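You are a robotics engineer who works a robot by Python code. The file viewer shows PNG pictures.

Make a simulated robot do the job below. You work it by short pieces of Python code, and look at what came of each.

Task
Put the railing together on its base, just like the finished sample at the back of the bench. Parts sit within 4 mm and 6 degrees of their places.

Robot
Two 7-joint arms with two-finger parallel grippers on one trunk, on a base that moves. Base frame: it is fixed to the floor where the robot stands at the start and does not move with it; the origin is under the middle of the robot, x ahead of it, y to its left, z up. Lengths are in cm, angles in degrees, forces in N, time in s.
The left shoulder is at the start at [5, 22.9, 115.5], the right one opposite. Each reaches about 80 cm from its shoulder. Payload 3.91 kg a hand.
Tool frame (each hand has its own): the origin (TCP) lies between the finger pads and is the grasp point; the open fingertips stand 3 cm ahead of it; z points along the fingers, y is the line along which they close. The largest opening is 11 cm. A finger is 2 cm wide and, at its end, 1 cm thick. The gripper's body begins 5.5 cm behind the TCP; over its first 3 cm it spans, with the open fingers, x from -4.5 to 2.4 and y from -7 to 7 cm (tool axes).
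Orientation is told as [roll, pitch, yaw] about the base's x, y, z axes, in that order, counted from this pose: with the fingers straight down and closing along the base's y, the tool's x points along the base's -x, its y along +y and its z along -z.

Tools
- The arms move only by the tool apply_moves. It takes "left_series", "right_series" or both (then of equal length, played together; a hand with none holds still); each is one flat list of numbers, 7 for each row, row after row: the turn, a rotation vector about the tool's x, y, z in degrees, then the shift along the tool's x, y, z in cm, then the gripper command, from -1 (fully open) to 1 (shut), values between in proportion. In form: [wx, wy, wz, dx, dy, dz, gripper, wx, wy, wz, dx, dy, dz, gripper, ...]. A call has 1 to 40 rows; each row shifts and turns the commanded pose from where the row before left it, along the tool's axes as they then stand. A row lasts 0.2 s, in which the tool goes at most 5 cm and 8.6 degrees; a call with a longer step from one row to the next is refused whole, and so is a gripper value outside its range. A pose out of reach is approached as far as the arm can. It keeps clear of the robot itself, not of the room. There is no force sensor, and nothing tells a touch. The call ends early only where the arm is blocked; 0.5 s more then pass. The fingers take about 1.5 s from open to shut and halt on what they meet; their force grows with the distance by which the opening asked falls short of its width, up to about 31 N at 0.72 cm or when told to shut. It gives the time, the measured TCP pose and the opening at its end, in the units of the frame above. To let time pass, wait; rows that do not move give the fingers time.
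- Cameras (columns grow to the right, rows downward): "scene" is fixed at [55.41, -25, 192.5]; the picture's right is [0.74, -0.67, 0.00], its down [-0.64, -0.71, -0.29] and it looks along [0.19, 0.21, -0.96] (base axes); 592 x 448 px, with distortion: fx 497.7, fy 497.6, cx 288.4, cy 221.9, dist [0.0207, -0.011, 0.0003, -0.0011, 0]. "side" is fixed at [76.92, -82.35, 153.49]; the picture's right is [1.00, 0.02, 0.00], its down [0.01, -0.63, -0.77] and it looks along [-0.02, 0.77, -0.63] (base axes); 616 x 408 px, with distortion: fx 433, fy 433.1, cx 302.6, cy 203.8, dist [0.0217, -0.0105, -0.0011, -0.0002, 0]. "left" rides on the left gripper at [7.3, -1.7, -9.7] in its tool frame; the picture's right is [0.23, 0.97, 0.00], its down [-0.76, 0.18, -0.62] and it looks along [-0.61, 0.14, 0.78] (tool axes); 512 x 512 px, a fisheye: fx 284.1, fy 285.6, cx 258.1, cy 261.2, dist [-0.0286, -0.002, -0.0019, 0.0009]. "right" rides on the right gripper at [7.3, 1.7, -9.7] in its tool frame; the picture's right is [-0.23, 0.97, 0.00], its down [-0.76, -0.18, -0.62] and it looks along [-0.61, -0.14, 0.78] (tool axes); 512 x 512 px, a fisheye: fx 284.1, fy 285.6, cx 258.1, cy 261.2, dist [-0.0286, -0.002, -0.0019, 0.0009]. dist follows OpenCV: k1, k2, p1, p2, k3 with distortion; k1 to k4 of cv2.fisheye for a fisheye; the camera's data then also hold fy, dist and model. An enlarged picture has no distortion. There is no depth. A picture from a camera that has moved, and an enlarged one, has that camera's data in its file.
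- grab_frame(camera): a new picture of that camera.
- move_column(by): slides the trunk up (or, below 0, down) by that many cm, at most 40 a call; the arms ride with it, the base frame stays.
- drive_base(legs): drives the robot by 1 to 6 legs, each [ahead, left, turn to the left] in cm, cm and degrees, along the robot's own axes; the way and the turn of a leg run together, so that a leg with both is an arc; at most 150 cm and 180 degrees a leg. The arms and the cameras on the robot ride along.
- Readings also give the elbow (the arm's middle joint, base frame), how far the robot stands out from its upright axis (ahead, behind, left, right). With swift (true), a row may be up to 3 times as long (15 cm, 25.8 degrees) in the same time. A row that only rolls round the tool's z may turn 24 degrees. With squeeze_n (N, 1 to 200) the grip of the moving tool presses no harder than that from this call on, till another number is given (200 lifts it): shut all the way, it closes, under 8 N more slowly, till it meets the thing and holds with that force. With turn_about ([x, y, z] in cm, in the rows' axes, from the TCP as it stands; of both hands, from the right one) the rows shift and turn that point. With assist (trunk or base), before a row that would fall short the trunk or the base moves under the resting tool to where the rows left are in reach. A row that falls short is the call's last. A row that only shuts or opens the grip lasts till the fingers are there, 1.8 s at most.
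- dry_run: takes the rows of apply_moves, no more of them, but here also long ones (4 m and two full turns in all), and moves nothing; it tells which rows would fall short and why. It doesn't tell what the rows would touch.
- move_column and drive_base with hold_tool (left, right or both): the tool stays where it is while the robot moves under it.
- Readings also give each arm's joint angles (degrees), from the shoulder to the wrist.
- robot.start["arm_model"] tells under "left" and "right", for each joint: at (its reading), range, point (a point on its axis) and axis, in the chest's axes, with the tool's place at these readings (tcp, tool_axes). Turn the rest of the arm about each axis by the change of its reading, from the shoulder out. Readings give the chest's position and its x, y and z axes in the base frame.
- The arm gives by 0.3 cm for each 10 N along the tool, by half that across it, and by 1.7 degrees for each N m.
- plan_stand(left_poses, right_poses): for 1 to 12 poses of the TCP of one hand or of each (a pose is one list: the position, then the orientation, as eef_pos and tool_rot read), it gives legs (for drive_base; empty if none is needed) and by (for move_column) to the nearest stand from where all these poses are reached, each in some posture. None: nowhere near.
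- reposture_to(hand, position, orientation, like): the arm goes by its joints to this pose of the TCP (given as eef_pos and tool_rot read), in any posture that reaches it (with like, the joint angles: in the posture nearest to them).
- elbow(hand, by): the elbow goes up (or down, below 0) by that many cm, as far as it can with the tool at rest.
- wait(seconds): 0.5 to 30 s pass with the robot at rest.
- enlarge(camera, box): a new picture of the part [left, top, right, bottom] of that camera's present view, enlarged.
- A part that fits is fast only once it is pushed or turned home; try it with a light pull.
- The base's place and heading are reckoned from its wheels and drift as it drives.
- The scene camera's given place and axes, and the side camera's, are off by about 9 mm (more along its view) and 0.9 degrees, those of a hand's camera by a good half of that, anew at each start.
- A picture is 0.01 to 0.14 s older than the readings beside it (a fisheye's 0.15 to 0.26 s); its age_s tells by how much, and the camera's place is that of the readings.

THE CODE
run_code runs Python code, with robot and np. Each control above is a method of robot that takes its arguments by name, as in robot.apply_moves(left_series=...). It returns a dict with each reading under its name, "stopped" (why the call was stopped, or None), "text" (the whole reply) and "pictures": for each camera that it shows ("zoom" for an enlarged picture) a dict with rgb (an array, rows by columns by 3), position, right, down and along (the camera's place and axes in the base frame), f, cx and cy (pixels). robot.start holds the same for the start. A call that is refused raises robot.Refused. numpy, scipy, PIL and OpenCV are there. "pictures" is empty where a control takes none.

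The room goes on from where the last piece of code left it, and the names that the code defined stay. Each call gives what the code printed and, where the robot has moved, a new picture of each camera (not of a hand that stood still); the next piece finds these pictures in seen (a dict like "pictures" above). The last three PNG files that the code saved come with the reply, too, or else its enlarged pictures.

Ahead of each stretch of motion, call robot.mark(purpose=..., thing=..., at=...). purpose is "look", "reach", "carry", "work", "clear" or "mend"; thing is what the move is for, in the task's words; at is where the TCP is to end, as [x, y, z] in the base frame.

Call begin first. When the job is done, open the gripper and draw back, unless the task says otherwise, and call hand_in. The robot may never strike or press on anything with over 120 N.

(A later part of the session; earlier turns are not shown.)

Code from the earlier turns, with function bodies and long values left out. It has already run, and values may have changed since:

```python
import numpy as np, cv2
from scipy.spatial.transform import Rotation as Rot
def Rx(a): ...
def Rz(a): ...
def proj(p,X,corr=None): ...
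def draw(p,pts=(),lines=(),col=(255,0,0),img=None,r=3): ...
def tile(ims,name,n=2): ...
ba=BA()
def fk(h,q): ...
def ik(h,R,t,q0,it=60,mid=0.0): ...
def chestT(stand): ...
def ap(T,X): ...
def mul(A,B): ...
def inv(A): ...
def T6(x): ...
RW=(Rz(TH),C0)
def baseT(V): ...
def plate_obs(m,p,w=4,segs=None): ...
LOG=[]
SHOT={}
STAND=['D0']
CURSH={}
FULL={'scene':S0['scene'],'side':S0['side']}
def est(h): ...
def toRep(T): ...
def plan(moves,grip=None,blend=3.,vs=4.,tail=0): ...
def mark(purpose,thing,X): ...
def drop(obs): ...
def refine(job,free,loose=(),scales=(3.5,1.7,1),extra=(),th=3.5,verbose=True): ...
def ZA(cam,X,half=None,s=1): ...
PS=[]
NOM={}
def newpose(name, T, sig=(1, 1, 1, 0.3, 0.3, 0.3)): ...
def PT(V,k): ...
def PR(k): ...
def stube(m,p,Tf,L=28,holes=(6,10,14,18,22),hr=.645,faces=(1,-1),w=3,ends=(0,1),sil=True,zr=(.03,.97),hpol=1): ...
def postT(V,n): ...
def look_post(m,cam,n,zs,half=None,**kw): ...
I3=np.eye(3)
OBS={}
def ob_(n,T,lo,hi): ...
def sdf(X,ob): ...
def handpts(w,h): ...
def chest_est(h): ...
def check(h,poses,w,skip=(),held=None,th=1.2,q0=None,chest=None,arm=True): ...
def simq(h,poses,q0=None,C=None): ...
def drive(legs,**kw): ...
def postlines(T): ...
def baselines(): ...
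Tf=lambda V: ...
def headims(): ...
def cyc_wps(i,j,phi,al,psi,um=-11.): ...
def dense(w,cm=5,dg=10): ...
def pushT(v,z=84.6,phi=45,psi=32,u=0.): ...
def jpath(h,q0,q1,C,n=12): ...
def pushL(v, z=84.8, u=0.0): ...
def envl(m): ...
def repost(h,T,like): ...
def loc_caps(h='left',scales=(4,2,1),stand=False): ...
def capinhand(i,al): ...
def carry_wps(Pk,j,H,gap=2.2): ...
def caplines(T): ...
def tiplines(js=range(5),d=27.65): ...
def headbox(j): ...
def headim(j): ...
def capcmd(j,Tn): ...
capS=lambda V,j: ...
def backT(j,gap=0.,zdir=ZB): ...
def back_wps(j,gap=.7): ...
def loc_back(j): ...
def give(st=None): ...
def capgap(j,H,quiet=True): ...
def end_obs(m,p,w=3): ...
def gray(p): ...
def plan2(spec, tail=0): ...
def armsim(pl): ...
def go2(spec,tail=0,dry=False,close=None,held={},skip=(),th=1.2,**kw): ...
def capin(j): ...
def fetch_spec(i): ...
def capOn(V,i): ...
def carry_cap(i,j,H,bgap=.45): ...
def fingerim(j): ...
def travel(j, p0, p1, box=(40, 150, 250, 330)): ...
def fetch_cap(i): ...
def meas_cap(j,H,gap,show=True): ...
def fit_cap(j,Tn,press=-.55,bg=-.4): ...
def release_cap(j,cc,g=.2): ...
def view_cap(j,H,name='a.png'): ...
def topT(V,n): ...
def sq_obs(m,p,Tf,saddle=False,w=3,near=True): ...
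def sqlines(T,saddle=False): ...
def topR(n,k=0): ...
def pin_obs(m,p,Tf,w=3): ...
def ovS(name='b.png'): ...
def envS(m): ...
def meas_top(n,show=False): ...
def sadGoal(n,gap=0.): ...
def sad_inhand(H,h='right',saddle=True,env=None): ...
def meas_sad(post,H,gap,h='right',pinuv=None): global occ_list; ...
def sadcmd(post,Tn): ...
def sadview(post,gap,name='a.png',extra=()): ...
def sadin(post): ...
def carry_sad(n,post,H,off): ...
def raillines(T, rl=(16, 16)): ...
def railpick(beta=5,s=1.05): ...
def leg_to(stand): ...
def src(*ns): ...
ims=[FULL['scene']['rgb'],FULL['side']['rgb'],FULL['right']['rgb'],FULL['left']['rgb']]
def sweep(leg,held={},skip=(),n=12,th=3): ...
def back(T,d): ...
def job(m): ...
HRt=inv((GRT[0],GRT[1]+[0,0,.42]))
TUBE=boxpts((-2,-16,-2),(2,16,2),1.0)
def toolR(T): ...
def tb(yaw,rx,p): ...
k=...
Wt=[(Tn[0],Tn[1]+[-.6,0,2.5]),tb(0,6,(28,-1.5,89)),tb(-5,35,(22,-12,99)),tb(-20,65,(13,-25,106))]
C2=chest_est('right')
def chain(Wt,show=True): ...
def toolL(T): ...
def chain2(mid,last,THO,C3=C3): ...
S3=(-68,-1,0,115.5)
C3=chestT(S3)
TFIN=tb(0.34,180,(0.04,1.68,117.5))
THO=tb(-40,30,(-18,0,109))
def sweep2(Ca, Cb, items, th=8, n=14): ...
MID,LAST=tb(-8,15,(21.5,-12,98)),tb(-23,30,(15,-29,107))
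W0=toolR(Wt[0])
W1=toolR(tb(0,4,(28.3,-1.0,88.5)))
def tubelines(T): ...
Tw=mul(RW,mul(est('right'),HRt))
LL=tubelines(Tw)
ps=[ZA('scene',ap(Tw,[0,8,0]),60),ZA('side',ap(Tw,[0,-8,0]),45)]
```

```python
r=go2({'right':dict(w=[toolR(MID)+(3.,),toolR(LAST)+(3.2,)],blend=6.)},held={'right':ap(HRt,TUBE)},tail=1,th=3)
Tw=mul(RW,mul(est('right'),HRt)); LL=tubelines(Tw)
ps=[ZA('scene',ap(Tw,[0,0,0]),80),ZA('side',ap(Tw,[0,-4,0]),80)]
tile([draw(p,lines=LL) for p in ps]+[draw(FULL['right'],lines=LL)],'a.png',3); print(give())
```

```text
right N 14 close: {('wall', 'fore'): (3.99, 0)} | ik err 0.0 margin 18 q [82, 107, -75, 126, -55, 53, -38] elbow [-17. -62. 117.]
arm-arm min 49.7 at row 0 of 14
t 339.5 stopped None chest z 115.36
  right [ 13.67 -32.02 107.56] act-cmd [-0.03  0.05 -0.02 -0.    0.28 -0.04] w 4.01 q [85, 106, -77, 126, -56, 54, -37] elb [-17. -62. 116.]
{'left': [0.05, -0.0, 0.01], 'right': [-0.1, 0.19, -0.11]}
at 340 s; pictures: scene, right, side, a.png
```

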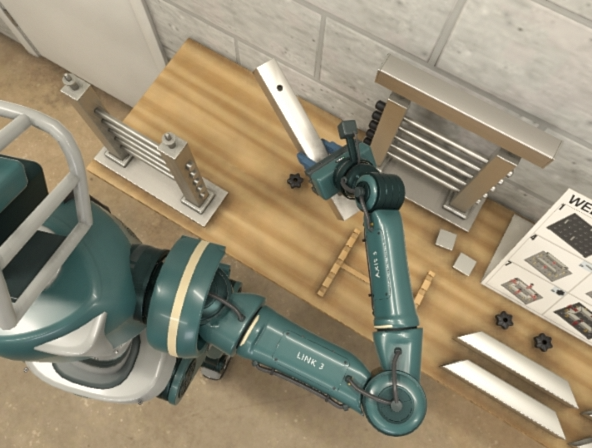

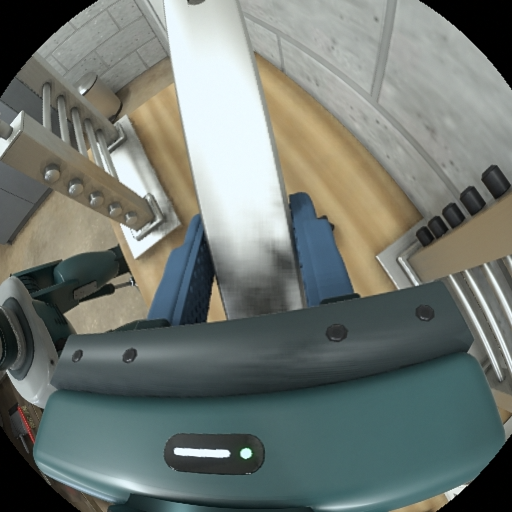

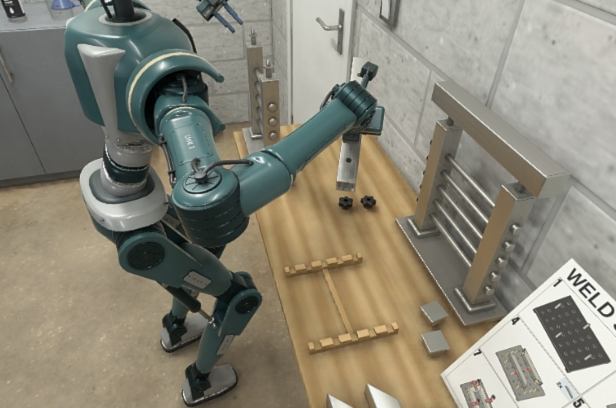

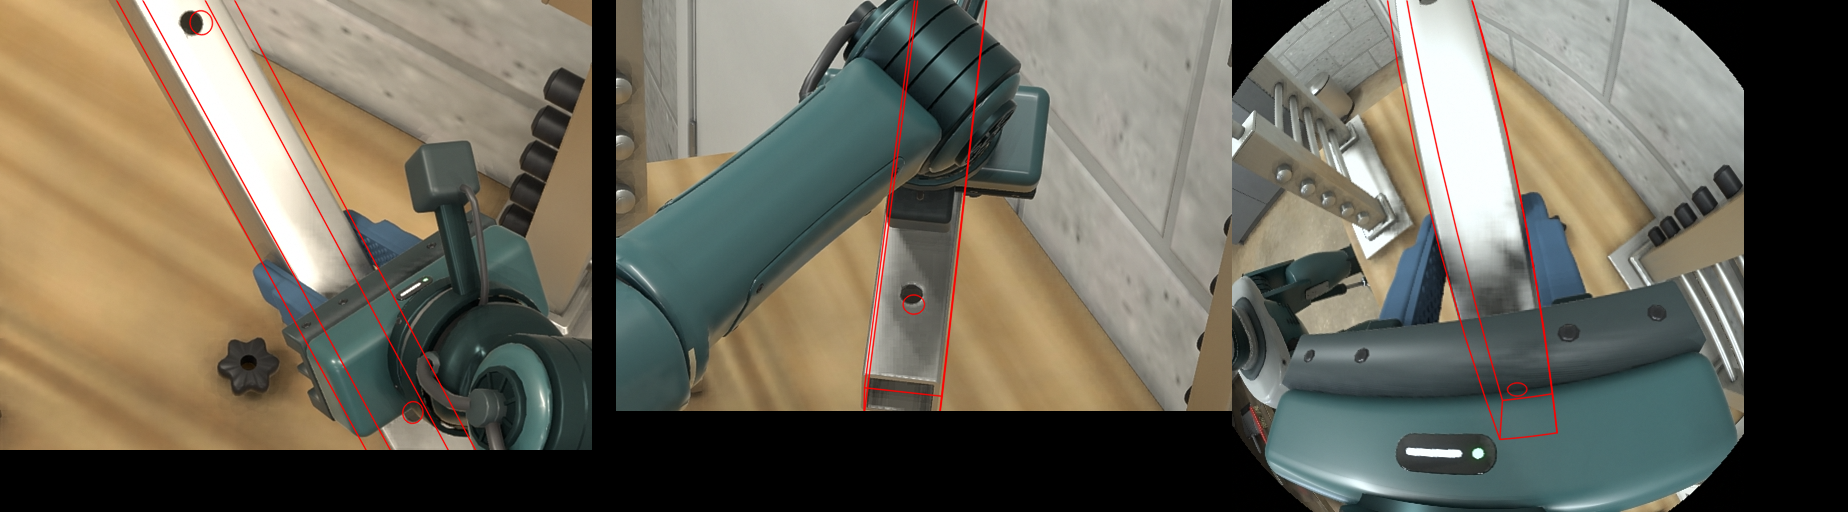

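```python
print('S3 in base frame',toRep((I3,np.array([-68,-1,0.])))[1].round(1))
Cn=chest_est('right')
sweep2(Cn,C3,{'right':(est('right'),np.array(SHOT[CURSH['right']]['q']),4.,ap(HRt,TUBE)),'left':(est('left'),np.array(SHOT[CURSH['left']]['q']),2.6,None)},th=12)
print(leg_to(S3)); print([l['robot x, y, heading'] for l in LOG[::12]])
```

```text
S3 in base frame [-1.4  7.2  0.1]
[(('right', 'held', 'pinPR'), (6.5, 0.46)), (('right', 'held', 'sadinPR'), (6.7, 0.38)), (('right', 'held', 'PR'), (6.8, 0.38)), (('right', 'held', 'headin4'), (10.1, 0.38)), (('right', 'held', 'rodin4'), (10.9, 0.46)), (('right', 'hand', 'sample'), (11.4, 0.0))]
[-32.1177301701491, 20.512137347559236, -17.541707889142046]
[[31.62, 9.56, 14.7], [31.83, 9.75, 14.7], [31.82, 9.76, 14.7], [35.4, -2.63, 14.9], [35.4, -2.63, 14.9], [35.4, -2.63, 14.9], [34.88, -2.69, 14.7], [34.88, -2.69, 14.7], [17.11, -6.15, 14.9], [17.11, -6.15, 14.9], [17.11, -6.15, 14.9], [17.11, -6.15, 14.9], [27.62, 3.49, 14.7]]
at 340 s; pictures: none, as the robot has not moved
```

```python
r=drive([leg_to(S3)]); 
DS=STAND[-1]
Tw=mul(RW,mul(est('right'),HRt)); LL=tubelines(Tw)
tile([draw(FULL['right'],lines=LL),FULL['left']['rgb']],'a.png',2); print(give())
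```

```text
t 342.0 stopped None chest z 115.41
  left [-22.18  46.32 107.04] act-cmd [ 0.01 -0.01 -0.01 -0.03 -0.01  0.05] w 2.56 q [32, 99, -33, 98, 143, -61, -113] elb [-61.  58. 120.]
  right [-28.91 -29.58 107.36] act-cmd [-0.01 -0.   -0.    0.02  0.01  0.07] w 4.01 q [85, 106, -77, 126, -56, 53, -37] elb [-67. -49. 116.]
base [0.04, 13.26, 14.6] chest [-65.124   4.296 115.21 ]
{'left': [0.0, 0.0, 0.0], 'right': [0.0, 0.0, 0.0]}
at 342 s; pictures: scene, right, left, side, a.png
```

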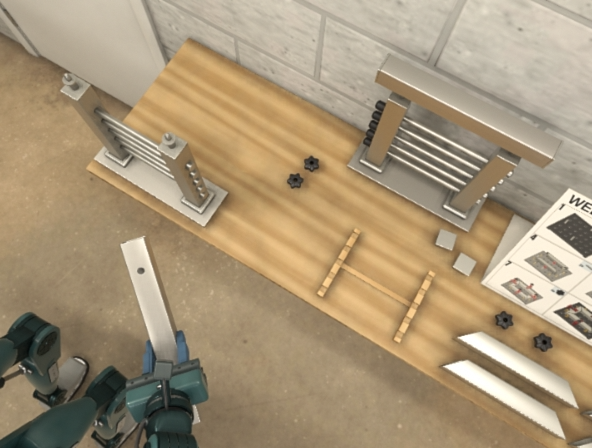

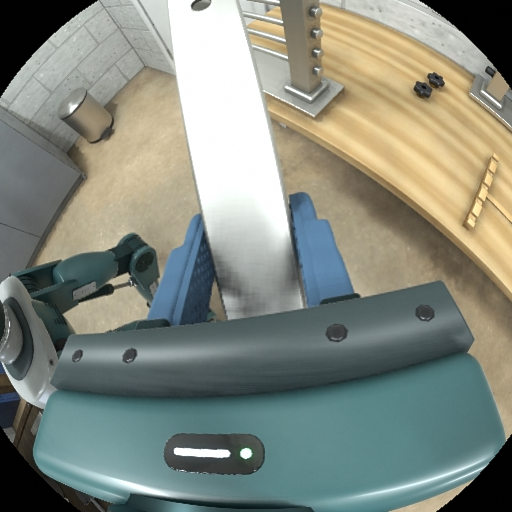

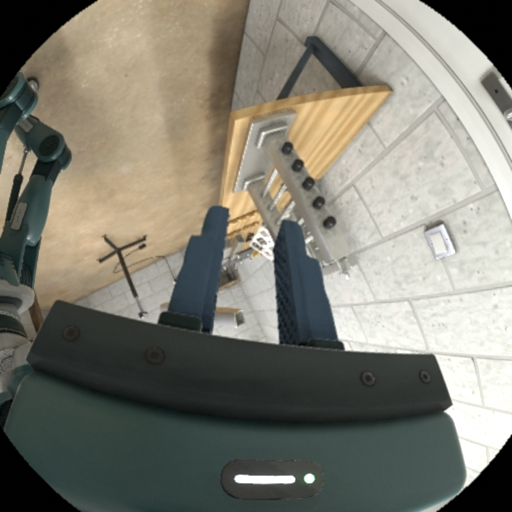

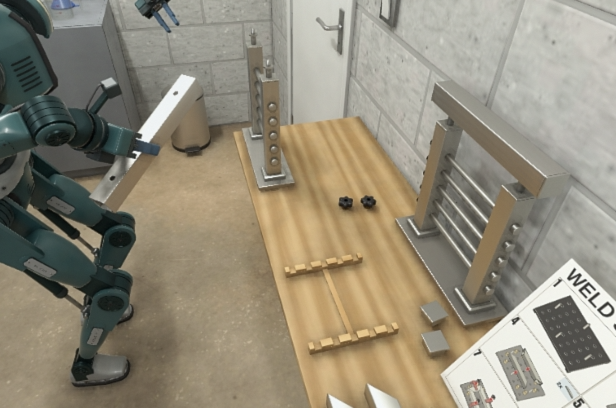

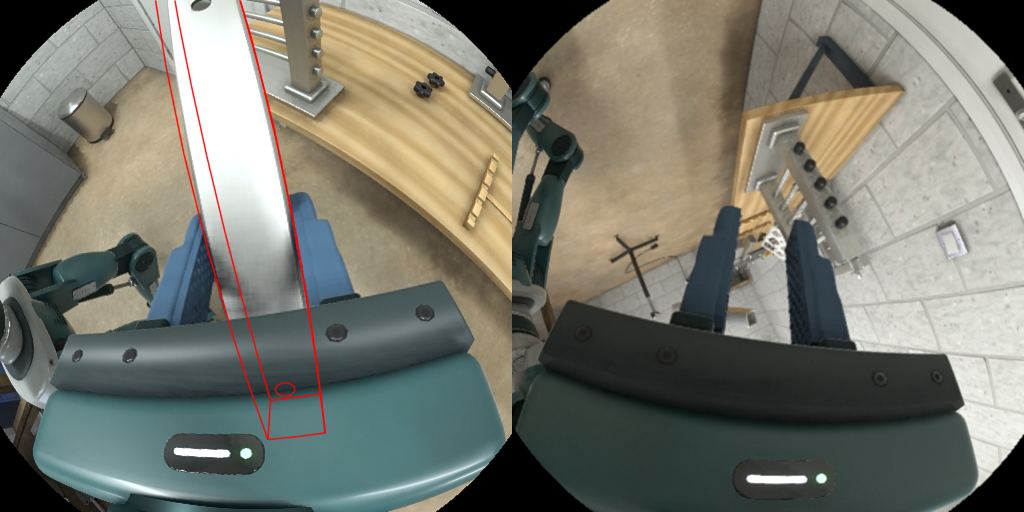

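```python
T2S=(np.array([[-1.,0,0],[0,0,1],[0,1,0]]),np.array([0,-16.,0]))
def rail_obs(m,p,Tf,w=3,**kw):
    kw.setdefault('holes',(4.983,27.017))
    stube(m,p,lambda V:mul(Tf(V),T2S),L=32,hr=.556,faces=(1,),w=w,**kw)
sl,sr=CURSH['left'],CURSH['right']
def job(m):
    PS[:]=[]
    p=ZA('right',ap(baseT(ba.v),[0,-11,1.4]),50); plate_obs(m,p,4); stube(m,p,lambda V:postT(V,'PR'),holes=(),ends=(),zr=(.08,.9)); PS.append(p)
    p=ZA('left',ap(baseT(ba.v),[0,6,1.4]),50); plate_obs(m,p,4); PS.append(p)
    PS.extend(look_post(m,'left','PL',[15],half=60,holes=(),ends=(),zr=(.1,.9)))
    PS.extend(look_post(m,'left','PR',[15],half=60,holes=(),ends=(),zr=(.1,.9)))
m=refine(job,[DS,sl,sr],scales=(8,4,2,1))
ba.show(DS); ba.show(sr); ba.show(sl)
ims=[draw(p,lines=baselines(baseT(ba.v))+postlines(postT(ba.v,'PL'))+postlines(postT(ba.v,'PR')),img=m.img(p)) for p in PS]
tile(ims,'a.png',2)
# tube as a free body, seen by the fixed cameras
k=newpose('railF',mul(est('right'),mul(HRt,(Rx(-5),np.zeros(3)))),(6,3,3,1,1,1)); Tf=lambda V:PT(V,k)
def job(m):
    PS[:]=[]
    for cam in ('scene','side'):
        for y in (10,-11):
            p=ZA(cam,ap(Tf(ba.v),[0,y,0]),45); rail_obs(m,p,Tf); PS.append(p)
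tile([draw(ZA(cam,ap(Tf(ba.v),[0,y,0]),45),lines=tubelines(Tf(ba.v))) for cam in ('scene','side') for y in (10,-11)],'b.png',2)
```

```text
cost 8.5 n 22 it 2
dropped ['plate0']
D6 [ 0.006 -0.034  0.292 -0.543  0.884 -0.013] +- [0.038 0.039 0.129 0.124 0.136 0.029]
s228r [-0.009 -0.007  0.01  -0.025  0.024 -0.029] +- [0.095 0.092 0.096 0.098 0.117 0.126]
s227l [-0.025 -0.004 -0.003  0.043 -0.005 -0.026] +- [0.078 0.075 0.077 0.105 0.103 0.12 ]
Traceback (most recent call last):
  File "code195", line 14, in <module>
    ims=[draw(p,lines=baselines(baseT(ba.v))+postlines(postT(ba.v,'PL'))+postlines(postT(ba.v,'PR')),img=m.img(p)) for p in PS]
                      ~~~~~~~~~^^^^^^^^^^^^^
TypeError: baselines() takes 0 positional arguments but 1 was given
at 342 s; pictures: 1464_zoom.png, 1465_zoom.png, 1466_zoom.png
```

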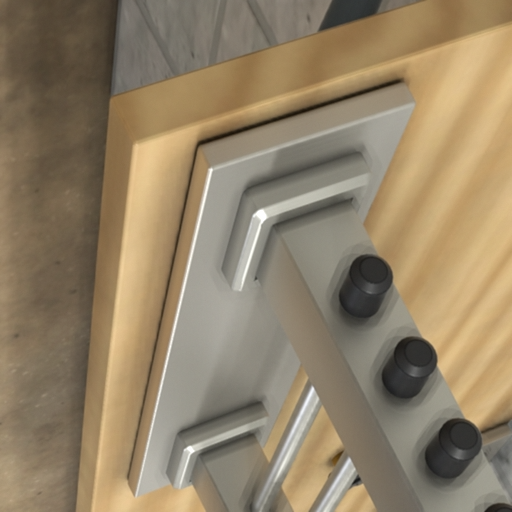

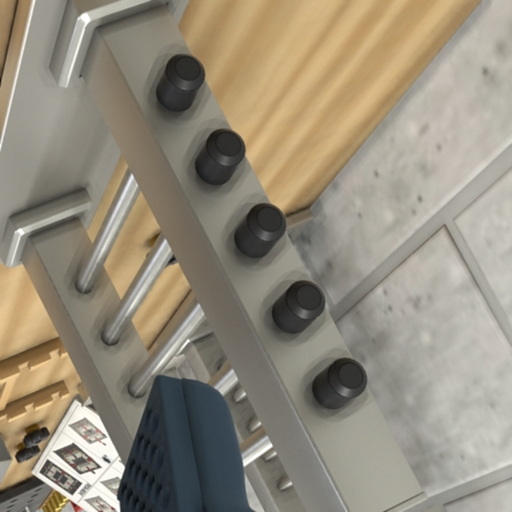

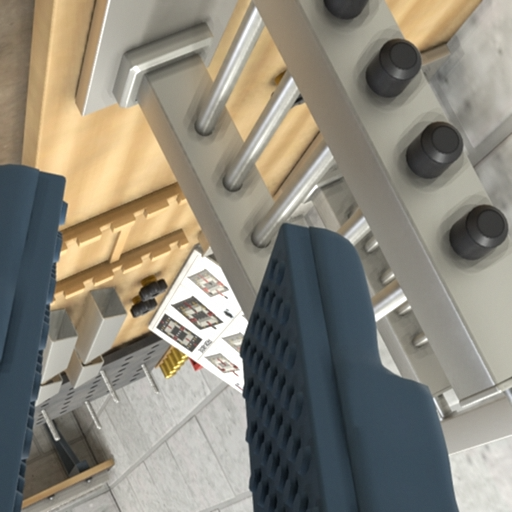

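```python
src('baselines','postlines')
BL=baselines()+postlines(postT(ba.v,'PL'))+postlines(postT(ba.v,'PR'))
ims=[draw(p,lines=BL,img=m.img(p)) for p in PS]
tile(ims,'a.png',2)
k=newpose('railF',mul(est('right'),mul(HRt,(Rx(-5),np.zeros(3)))),(6,3,3,1,1,1)); Tf=lambda V:PT(V,k)
def job(m):
    PS[:]=[]
    for cam in ('scene','side'):
        for y in (10,-11):
            p=ZA(cam,ap(Tf(ba.v),[0,y,0]),45); rail_obs(m,p,Tf); PS.append(p)
tile([draw(ZA(cam,ap(Tf(ba.v),[0,y,0]),45),lines=tubelines(Tf(ba.v))) for cam in ('scene','side') for y in (10,-11)],'b.png',2)
```

```text
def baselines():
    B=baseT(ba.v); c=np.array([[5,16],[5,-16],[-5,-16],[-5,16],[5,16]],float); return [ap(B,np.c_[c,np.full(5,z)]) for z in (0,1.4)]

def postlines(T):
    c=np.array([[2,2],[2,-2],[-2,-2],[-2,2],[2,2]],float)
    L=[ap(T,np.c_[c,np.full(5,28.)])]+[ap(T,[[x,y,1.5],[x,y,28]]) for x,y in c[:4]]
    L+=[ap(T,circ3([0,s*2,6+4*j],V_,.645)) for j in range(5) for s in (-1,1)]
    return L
at 342 s; pictures: a.png, b.png
```

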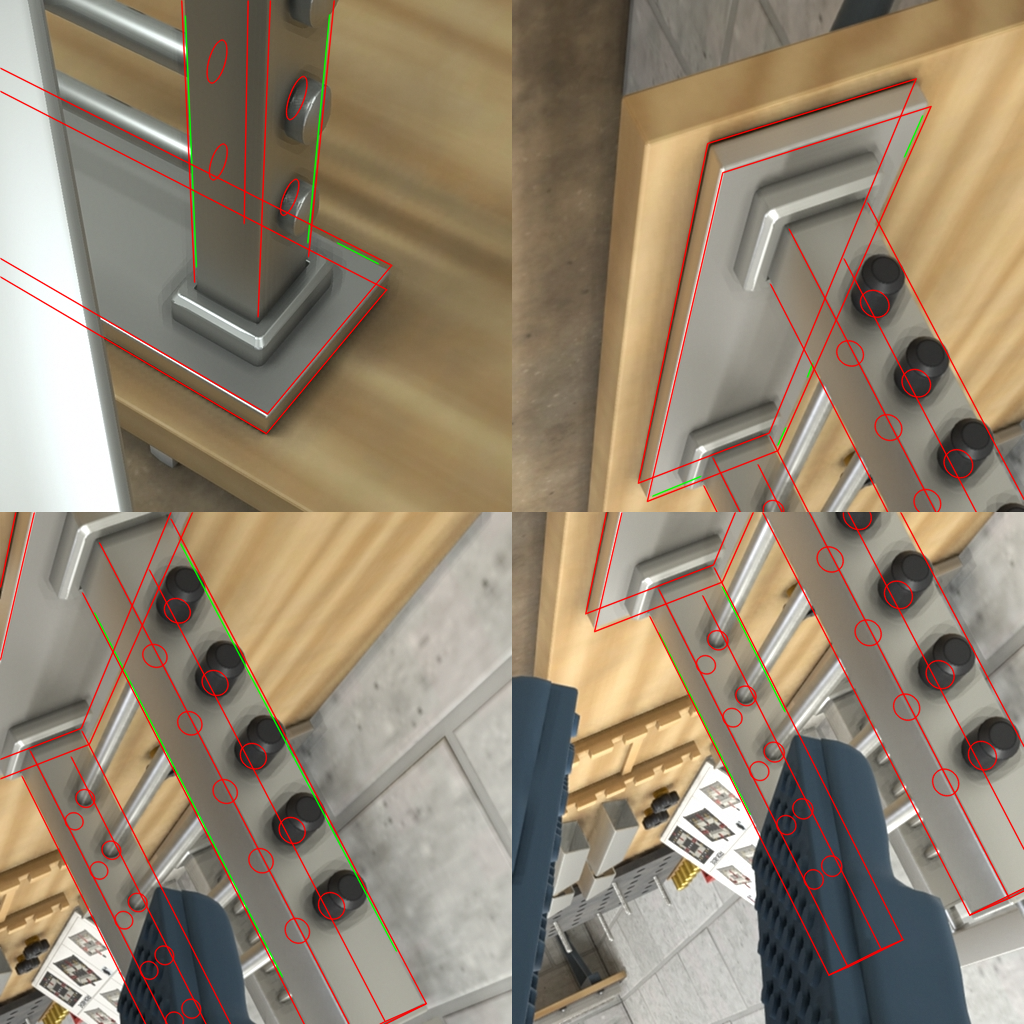

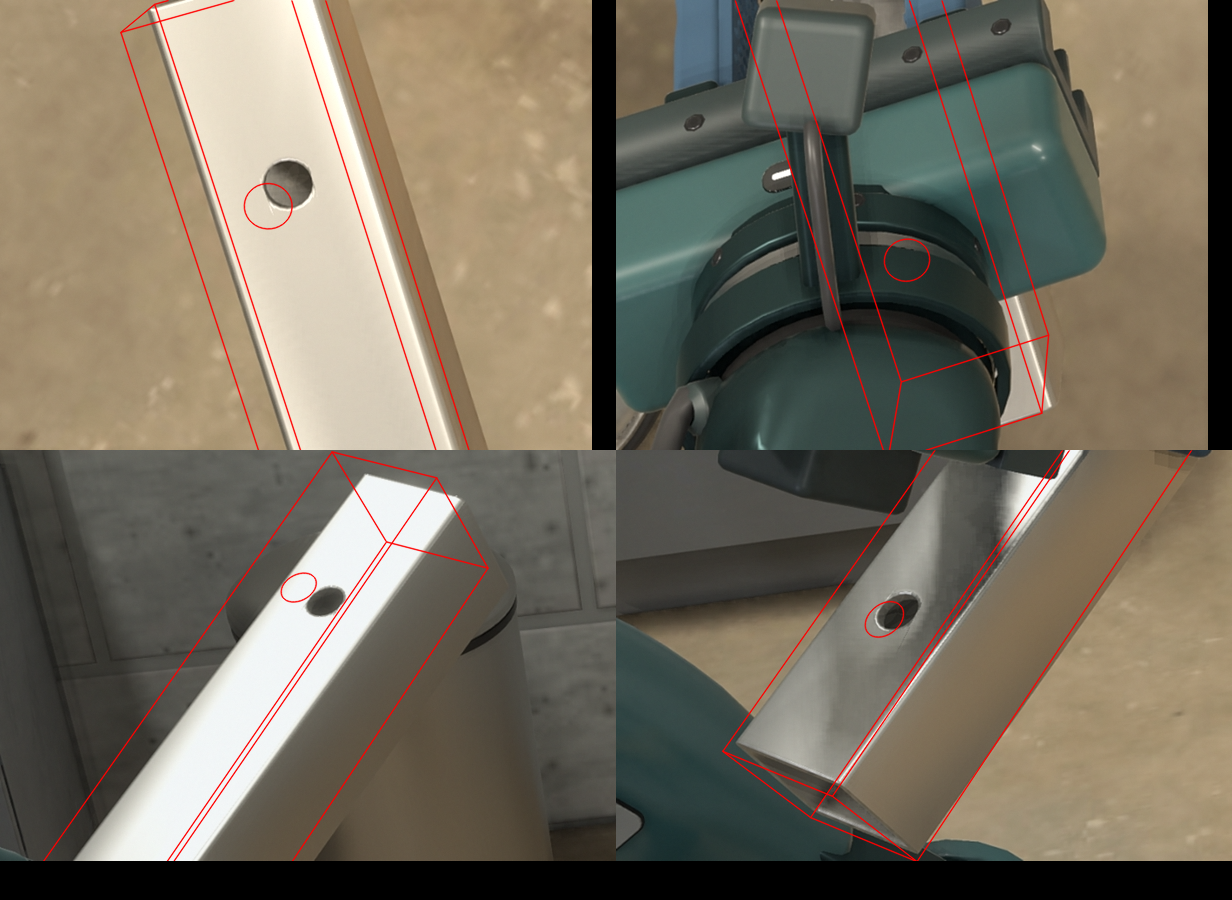

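```python
from scipy.optimize import least_squares
pz=[ZA(cam,ap(Tf(ba.v),[0,y,0]),45) for cam in ('scene','side') for y in (10,-11)]
def initfit(k,pts,sig=(6,2,2,1,1,1)):
    def f(x):
        T=mul(NOM[k],T6(x)); return np.r_[np.concatenate([(proj(p,ap(T,X))-uv)/2 for p,X,uv in pts]),x/np.array(sig)]
    s=least_squares(f,ba.v[k]); ba.v[k]=s.x; print(s.x.round(2),s.fun.round(1))
initfit(k,[(pz[0],[0,11.017,2],(289,184)),(pz[2],[0,11.017,2],(325,151)),(pz[3],[0,-11.017,2],(282,161)),(pz[1],[1.9,-16,1.9],(436,405)),(pz[3],[1.9,-16,-1.9],(302,402))])
def job(m):
    PS[:]=[]
    rail_obs(m,pz[0],Tf,zr=(.6,.97),ends=(1,)); rail_obs(m,pz[2],Tf,zr=(.6,.97),ends=(1,)); rail_obs(m,pz[3],Tf,zr=(.03,.3),ends=(0,))
m=refine(job,[k],scales=(2.5,1.5,1)); ba.show(k); drop(m.new)
Hm=mul(inv(est('right')),PR(k)); D=mul(inv(HRt),Hm); print('tube vs nominal in hand (tube axes)',np.degrees(Rot.from_matrix(D[0]).as_rotvec()).round(2),D[1].round(2))
print('right TCP in tube',inv(Hm)[1].round(2))
tile([draw(p,lines=tubelines(Tf(ba.v)),img=m.img(p)) for p in pz],'b.png',2)
```

```text
[-2.54  0.17  0.05  0.47  0.18 -0.25] [-0.4 -0.5  0.4 -0.5 -0.2  0.3  0.2  0.2 -0.2  0.6 -0.4  0.1  0.   0.5  0.2 -0.2]
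cost 42.7 n 60 it 0
railF_78 [-2.779  0.532  0.225  0.47   0.157 -0.234] +- [0.09  0.29  0.085 0.02  0.01  0.024]
tube vs nominal in hand (tube axes) [-7.78  0.54  0.2 ] [ 0.47  0.14 -0.25]
right TCP in tube [-0.5  -3.04  2.02]
at 342 s; pictures: b.png
```

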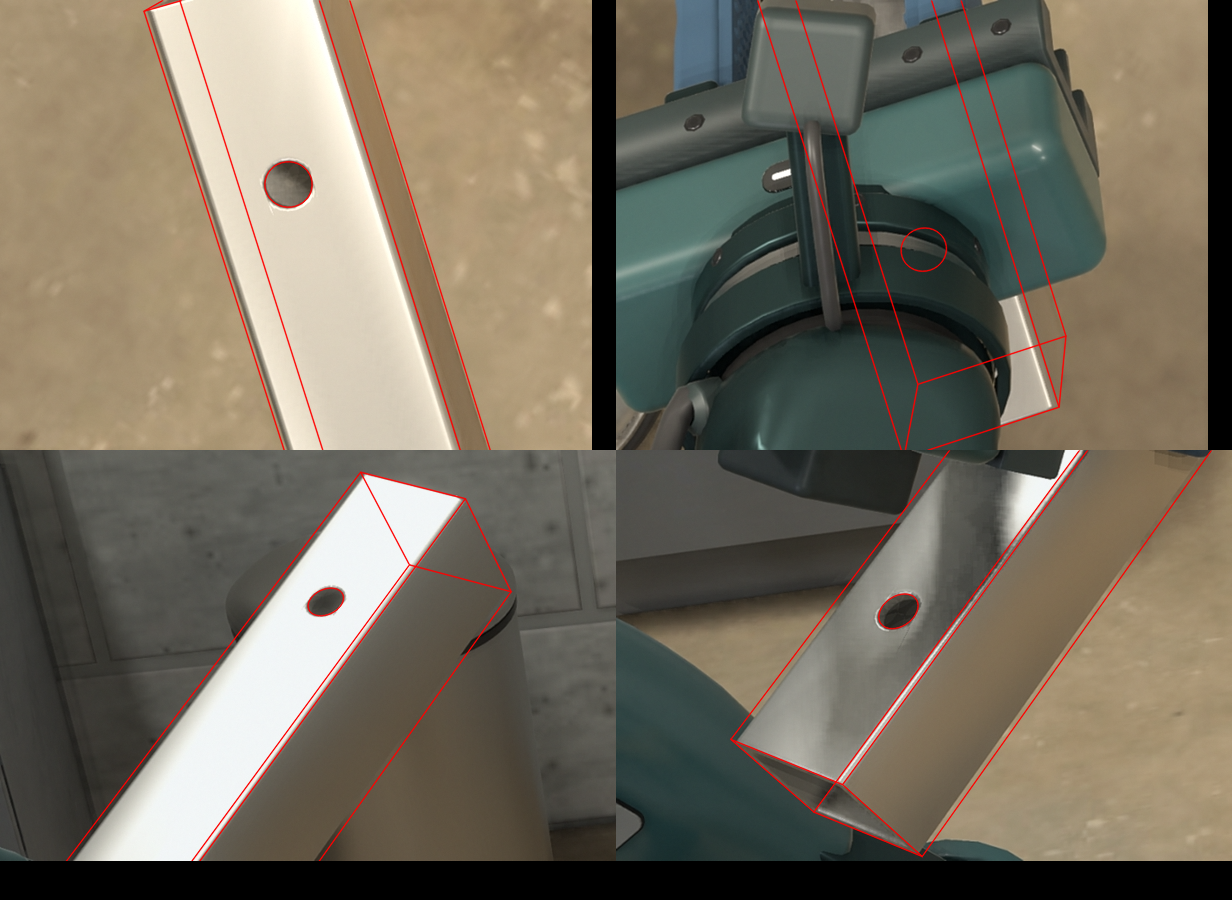

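```python
C3=chest_est('right'); print(C3[1])
Hnow=mul(HRt,(Rx(-7.8),np.array([0,.14,-.25])))
def creep(a):
    P=np.array([0,-2.1,.8]); D=(Rx(-a),P-Rx(-a)@P); return mul(HRt,D)
print(creep(7.8)[1],Hnow[1])
THO=tb(-42,24,(-16,3,108.5)); HP=creep(15)
GR_=mul(THO,inv(HP)); GL_=toolL(THO)
Q,e,mg,dq=simq('right',dense([est('right'),GR_],3,6)); print('right',Q[-1].round(),mg,dq)
check('right',dense([est('right'),GR_],3,6),4.,held=ap(HP,TUBE),th=6)
q0=np.array(SHOT[CURSH['left']]['q'])
ob_('railheld',PR(k),(-2,-16,-2),(2,16,2))
for off in ([0,0,-6],[0,0,-9],[-4,0,-9],[-7,0,-9]):
    T=mul(GL_,(I3,np.array(off,float)))
    q,e,P=ik('left',*mul(inv(C3),T),np.array([41,35,-48,126,10,-39,103.]),it=80,mid=.15)
    jp=jpath('left',q0,q,C3,16)
    d={n:round(min(sdf(ap(a,handpts(2.6,'left')),OBS[n]).min() for a,_ in jp),1) for n in ('PL','pinPL','railheld','bench')}
    print(off,T[1].round(1),q.round(),round(e,2),d)
print(np.array([a[1] for a,_ in jp]).round(0).tolist())
```

```text
[-66.216   4.889 115.207]
[1.486 0.    3.145] [1.747 0.    3.211]
right [  84.   47.  -75.  122. -119.   49.   36.] 11.591963519483471 8.49482873590999
right N 11 close: {('PL', 'held'): (4.38, 10), ('sadinPL', 'held'): (4.12, 10), ('pinPL', 'held'): (2.95, 10)} | ik err 0.0 margin 12 q [84, 47, -75, 122, -119, 49, 36] elbow [-39. -40. 113.]
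[0, 0, -6] [-21.2   8.5 108.8] [ 30.  35. -40. 134.  15. -41. 100.] 0.0 {'PL': np.float64(12.7), 'pinPL': np.float64(16.3), 'railheld': np.float64(18.6), 'bench': np.float64(15.1)}
[0, 0, -9] [-23.4  10.5 108.8] [ 26.  40. -37. 140.  16. -40. 101.] 0.0 {'PL': np.float64(14.8), 'pinPL': np.float64(18.3), 'railheld': np.float64(20.9), 'bench': np.float64(16.4)}
[-4, 0, -9] [-21.   13.2 110.4] [ 30.  46. -35. 136.  24. -36. 101.] 0.0 {'PL': np.float64(13.3), 'pinPL': np.float64(15.4), 'railheld': np.float64(23.4), 'bench': np.float64(18.8)}
[-7, 0, -9] [-19.1  15.2 111.6] [ 35.  51. -35. 133.  31. -32. 101.] 0.0 {'PL': np.float64(12.4), 'pinPL': np.float64(13.7), 'railheld': np.float64(25.5), 'bench': np.float64(21.0)}
[[-23.0, 47.0, 107.0], [-22.0, 45.0, 105.0], [-22.0, 44.0, 103.0], [-21.0, 42.0, 101.0], [-20.0, 40.0, 100.0], [-19.0, 39.0, 99.0], [-18.0, 36.0, 99.0], [-18.0, 34.0, 99.0], [-17.0, 32.0, 99.0], [-17.0, 30.0, 100.0], [-16.0, 27.0, 101.0], [-16.0, 24.0, 103.0], [-16.0, 22.0, 105.0], [-17.0, 20.0, 107.0], [-18.0, 17.0, 109.0], [-19.0, 15.0, 112.0]]
at 342 s; pictures: none, as the robot has not moved
```

```python
THO=tb(-42,24,(-14.5,-5,109.5)); GR_=mul(THO,inv(HP)); GL_=toolL(THO)
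Q,e,mg,dq=simq('right',dense([est('right'),GR_],3,6)); print('right',Q[-1].round(),mg,dq)
check('right',dense([est('right'),GR_],3,6),4.,held=ap(HP,TUBE),th=6)
for off in ([0,0,0],[0,0,-6],[-3,0,-10],[-6,0,-11]):
    T=mul(GL_,(I3,np.array(off,float)))
    q,e,P=ik('left',*mul(inv(C3),T),np.array([41,35,-48,126,10,-39,103.]),it=80,mid=.15)
    jp=jpath('left',q0,q,C3,16)
    d={n:round(float(min(sdf(ap(a,handpts(2.6,'left')),OBS[n]).min() for a,_ in jp)),1) for n in ('PL','pinPL','railheld','bench')}
    print(off,T[1].round(1),q.round(),round(e,2),d,'minz',min(a[1][2] for a,_ in jp).round(1))
from scipy.spatial.distance import cdist
print('hand-hand',cdist(ap(GL_,handpts(7.5,'left')),ap(GR_,handpts(4,'right'))).min(),cdist(ap(GL_,handpts(4,'left')),ap(GR_,handpts(7,'right'))).min())
```

```text
right [  85.   60.  -75.  120. -101.   43.   17.] 15.73465214849594 6.937023023277781
right N 9 close: {('railheld', 'hand'): (-1.92, 6), ('railheld', 'held'): (-1.86, 0), ('railheld', 'fore'): (4.06, 8), ('pinPL', 'held'): (5.7, 8)} | ik err 0.0 margin 16 q [85, 60, -75, 120, -101, 43, 17] elbow [-44. -44. 114.]
[0, 0, 0] [-15.2  -3.6 109.8] [ 43.  12. -50. 113.   6. -44. 100.] 0.0 {'PL': 5.8, 'pinPL': 13.1, 'railheld': 8.0, 'bench': 9.9} minz 91.7
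[0, 0, -6] [-19.7   0.5 109.8] [ 36.  18. -47. 126.   7. -48.  99.] 0.0 {'PL': 10.4, 'pinPL': 16.5, 'railheld': 10.6, 'bench': 11.4} minz 91.6
[-3, 0, -10] [-20.8   5.2 111. ] [ 36.  27. -43. 132.  14. -48. 100.] 0.0 {'PL': 11.8, 'pinPL': 15.7, 'railheld': 15.4, 'bench': 14.5} minz 93.8
[-6, 0, -11] [-19.7   7.9 112.2] [ 38.  33. -40. 132.  20. -46. 100.] 0.0 {'PL': 11.2, 'pinPL': 13.9, 'railheld': 18.3, 'bench': 16.7} minz 96.0
hand-hand 2.051960830937928 1.1079951305033817
at 342 s; pictures: none, as the robot has not moved
```

```python
OBS.pop('railheld')
mark('reach','handrail',GL_[1])
T=mul(GL_,(I3,np.array([-6,0,-11.])))
try:
    r=repost('left',T,[38,33,-40,132,20,-46,100])
except robot.Refused as e: print('REF',e)
```

```text
t 345.2 stopped None chest z 115.83
  left [-19.72   7.87 112.21] act-cmd [ 0.   -0.01  0.01  0.13 -0.06 -0.13] w 2.56 q [103, 47, -111, 132, 163, 43, -3] elb [-39.  49. 120.]
at 345 s; pictures: scene, left, side
```

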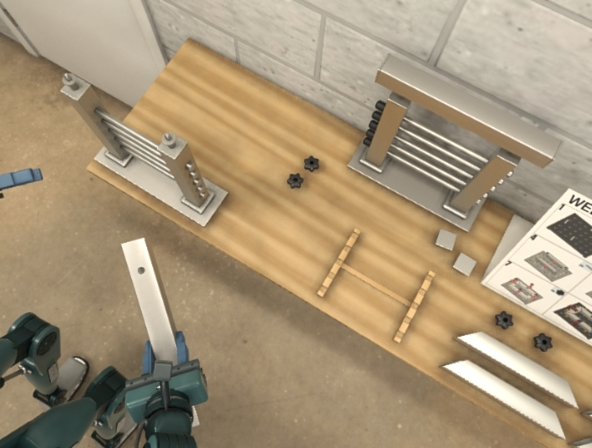

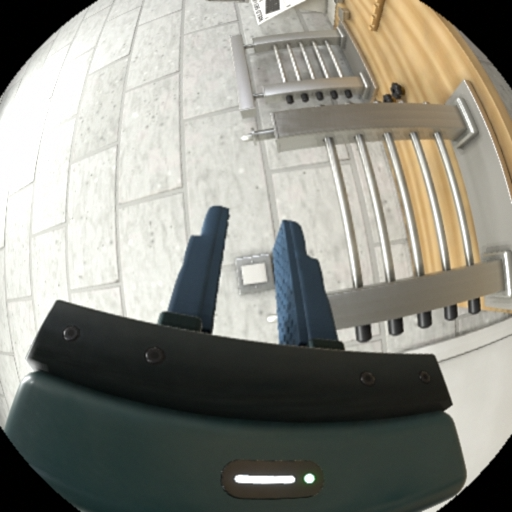

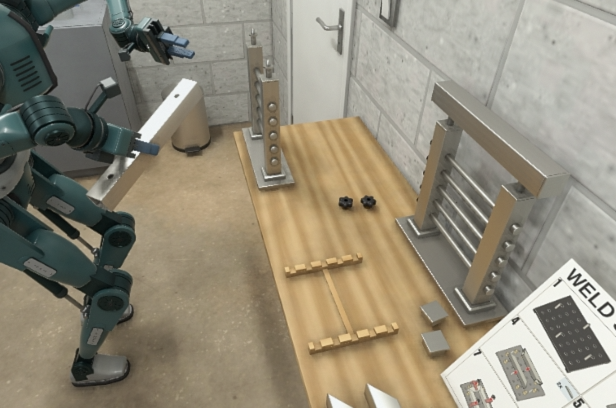

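```python
C3=chest_est('left'); q0=np.array(SHOT[CURSH['left']]['q']); print(q0,C3[1])
TFIN=tb(0.34,180,(0.04,1.68,117.5))
Wl=[est('left'),GL_]+[toolL(T) for T in (tb(-25,90,(-16,-3,113)),tb(-8,150,(-15,0,118)),tb(0,180,(-10,1.7,119)),TFIN,tb(0.34,180,(0.04,1.68,114.7)))]
Q,e,mg,dq=simq('left',dense(Wl,3,8),q0=q0,C=C3); print(e,mg,dq); print(Q[::2].round())
pl=plan({'left':Wl[1:]},blend=4.); print(len(pl['left'][0]))
print(robot.dry_run(left_series=[float(x) for x in pl['left'][0].ravel()])['text'])
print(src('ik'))
```

```text
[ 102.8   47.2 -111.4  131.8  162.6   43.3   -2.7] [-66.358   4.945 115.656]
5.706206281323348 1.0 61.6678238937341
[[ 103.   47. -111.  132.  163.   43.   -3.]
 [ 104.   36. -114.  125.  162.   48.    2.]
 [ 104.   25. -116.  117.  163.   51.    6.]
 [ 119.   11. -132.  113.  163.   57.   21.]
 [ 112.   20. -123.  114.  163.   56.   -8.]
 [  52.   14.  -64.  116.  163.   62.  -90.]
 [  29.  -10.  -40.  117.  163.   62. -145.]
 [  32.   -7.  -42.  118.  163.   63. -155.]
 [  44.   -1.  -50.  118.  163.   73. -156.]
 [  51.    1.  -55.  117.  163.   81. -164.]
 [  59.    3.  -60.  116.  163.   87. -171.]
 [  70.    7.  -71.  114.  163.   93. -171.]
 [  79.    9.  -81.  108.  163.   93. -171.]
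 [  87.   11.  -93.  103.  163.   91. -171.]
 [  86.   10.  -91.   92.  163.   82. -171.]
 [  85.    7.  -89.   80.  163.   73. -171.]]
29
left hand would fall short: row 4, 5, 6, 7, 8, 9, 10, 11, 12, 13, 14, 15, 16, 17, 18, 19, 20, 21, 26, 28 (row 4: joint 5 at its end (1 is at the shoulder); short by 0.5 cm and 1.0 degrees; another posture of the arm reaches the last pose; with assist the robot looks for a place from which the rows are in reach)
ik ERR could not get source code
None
at 345 s; pictures: scene, side
```

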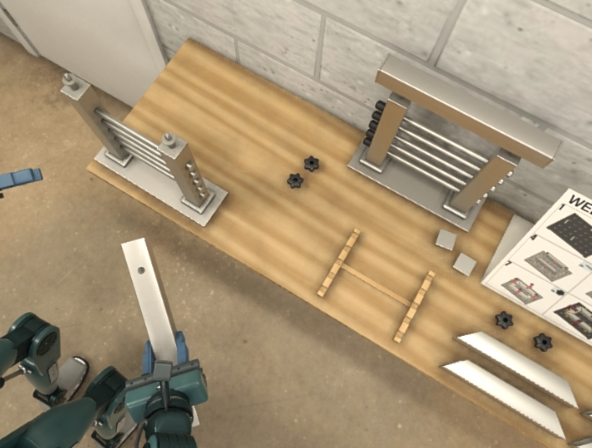

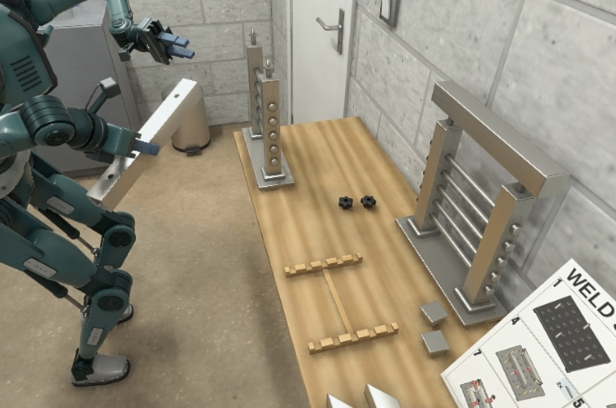

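```python
ob_('railheld',PR(k),(-2,-16,-2),(2,16,2))
def segdist(P,a,b):
    d=b-a; s=np.clip((P-a)@d/max(d@d,1e-9),0,1); return np.linalg.norm(P-a-s[:,None]*d,axis=1)
for off in ([-3,0,-9],[-1,0,-7]):
  T=mul(GL_,(I3,np.array(off,float)))
  for seed in ([41,35,-48,126,10,-39,103.],[70,40,-80,126,-5,-42,135.],[90,40,-100,126,-15,-45,160.]):
    q,e,P=ik('left',*mul(inv(C3),T),np.array(seed),it=40,mid=0.)
    jp=jpath('left',q0,q,C3,20); X=np.array([a[1] for a,_ in jp])
    d={n:round(float(min(sdf(ap(a,handpts(2.6,'left')),OBS[n]).min() for a,_ in jp)),1) for n in ('PL','railheld')}
    dr=min(cdist(ap(a,handpts(2.6,'left')[::5]),ap(est('right'),handpts(4,'right')[::5])).min() for a,_ in jp)
    print(off,T[1].round(1),q.round(),round(e,2),d,'right',round(dr,1),'sink',(min(X[0,2],X[-1,2])-X[:,2].min()).round(1),'dev',segdist(X,X[0],X[-1]).max().round(1),'mid',X[10].round(0))
OBS.pop('railheld');
```

```text
[-3, 0, -9] [-20.1   4.5 111. ] [ 41.  29. -48. 130.  10. -46. 106.] 0.0 {'PL': 14.7, 'railheld': 11.5} right 19.5 sink 0.0 dev 17.5 mid [-35.  -3. 114.]
[-3, 0, -9] [-20.1   4.5 111. ] [ 67.  41. -76. 130.  -4. -45. 142.] 0.0 {'PL': 14.7, 'railheld': 12.5} right 21.4 sink 4.1 dev 14.3 mid [-33.  -1. 110.]
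[-3, 0, -9] [-20.1   4.5 111. ] [ 88.  42. -98. 130. -13. -47. 164.] 0.0 {'PL': 14.7, 'railheld': 13.7} right 22.5 sink 7.0 dev 13.8 mid [-33.   0. 107.]
[-1, 0, -7] [-19.8   1.8 110.2] [ 40.  24. -50. 127.   6. -47. 106.] 0.0 {'PL': 14.7, 'railheld': 9.5} right 17.5 sink 0.0 dev 17.6 mid [-36.  -5. 113.]
[-1, 0, -7] [-19.8   1.8 110.2] [ 66.  35. -77. 127.  -6. -47. 141.] 0.0 {'PL': 14.7, 'railheld': 10.4} right 19.5 sink 4.3 dev 14.3 mid [-33.  -2. 109.]
[-1, 0, -7] [-19.8   1.8 110.2] [ 87.  36. -98. 127. -14. -50. 164.] 0.0 {'PL': 14.7, 'railheld': 11.4} right 21.1 sink 7.3 dev 13.8 mid [-33.  -1. 106.]
at 345 s; pictures: none, as the robot has not moved
```

```python
mark('mend','handrail',GL_[1])
T=mul(GL_,(I3,np.array([-3,0,-9.])))
try:
    r=repost('left',T,[48,32,-56,130,6,-46,115])
except robot.Refused as e: print('REF',e)
```

```text
t 350.2 stopped None chest z 115.47
  left [-20.08   4.52 110.97] act-cmd [-0.    0.01 -0.01  0.17 -0.06  0.11] w 2.56 q [73, 42, -82, 130, -6, -45, 148] elb [-38.  47. 108.]
at 350 s; pictures: scene, left, side
```

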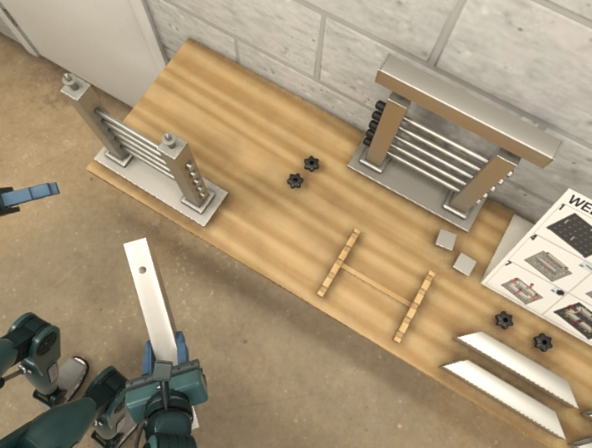

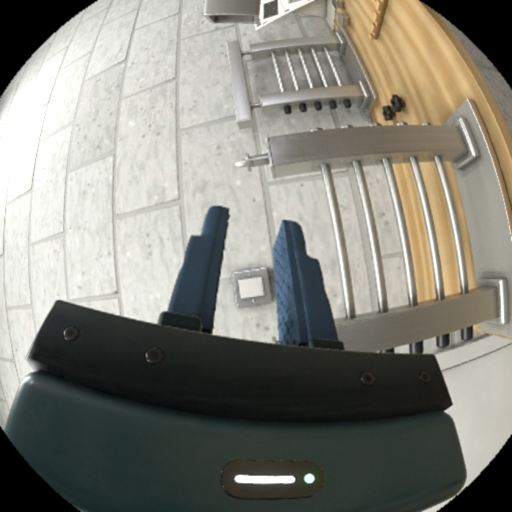

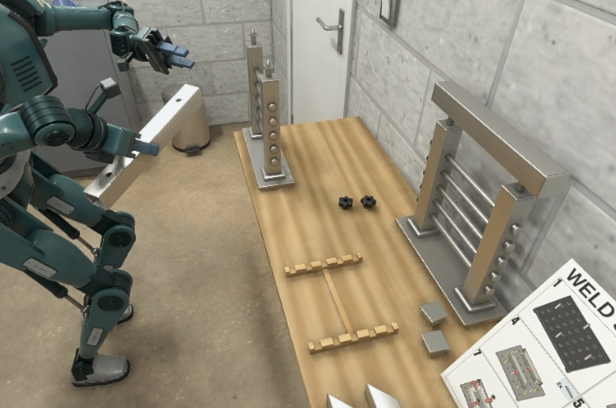

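```python
sl=CURSH['left']
def job(m):
    PS[:]=[]
    PS.extend(look_post(m,'left','PR',[8,22],half=55,holes=(),ends=(1,),zr=(.1,.95)))
    PS.extend(look_post(m,'left','PL',[10],half=60,holes=(),ends=(),zr=(.1,.7)))
    p=ZA('left',ap(baseT(ba.v),[0,-11,1.4]),50); plate_obs(m,p,4); PS.append(p)
m=refine(job,[DS,sl],scales=(3,1.7,1)); ba.show(DS); ba.show(sl)
ims=[draw(p,lines=BL,img=m.img(p)) for p in PS]
Tprev=PR(k)
P=np.array([0,-2.1,.8]); k=newpose('railF',mul(Tprev,(Rx(-6),P-Rx(-6)@P)),(6,1,1,.3,.4,.4)); Tf=lambda V:PT(V,k)
pz=[ZA(cam,ap(Tf(ba.v),[0,y,0]),45) for cam in ('scene','side') for y in (10,-11)]
def job(m):
    rail_obs(m,pz[0],Tf,zr=(.6,.97),ends=(1,)); rail_obs(m,pz[2],Tf,zr=(.6,.97),ends=(1,)); rail_obs(m,pz[3],Tf,zr=(.03,.3),ends=(0,))
m=refine(job,[k],scales=(8,4,2,1)); ba.show(k); drop(m.new)
Hm=mul(inv(est('right')),PR(k)); D=mul(inv(HRt),Hm); print('tube vs nominal in hand (tube axes)',np.degrees(Rot.from_matrix(D[0]).as_rotvec()).round(2),D[1].round(2))
print('right TCP in tube',inv(Hm)[1].round(2))
tile([draw(p,lines=tubelines(Tf(ba.v)),img=m.img(p)) for p in pz],'b.png',2); tile(ims,'a.png',2)
```

```text
cost 14.5 n 20 it 0
D6 [ 0.011 -0.032 -0.024 -0.154  0.648 -0.016] +- [0.038 0.04  0.466 0.141 0.141 0.029]
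s230l [-0.012  0.009  0.003  0.033  0.066 -0.005] +- [0.089 0.097 0.071 0.12  0.07  0.13 ]
cost 55.1 n 60 it 2
dropped ['sil0']
railF_79 [-1.904 -0.129 -0.012 -0.088 -0.231 -0.177] +- [0.068 0.285 0.07  0.017 0.011 0.02 ]
tube vs nominal in hand (tube axes) [-15.69   0.51   0.54] [ 0.14 -0.23 -0.57]
right TCP in tube [-0.19 -3.02  2.  ]
at 350 s; pictures: b.png, a.png
```

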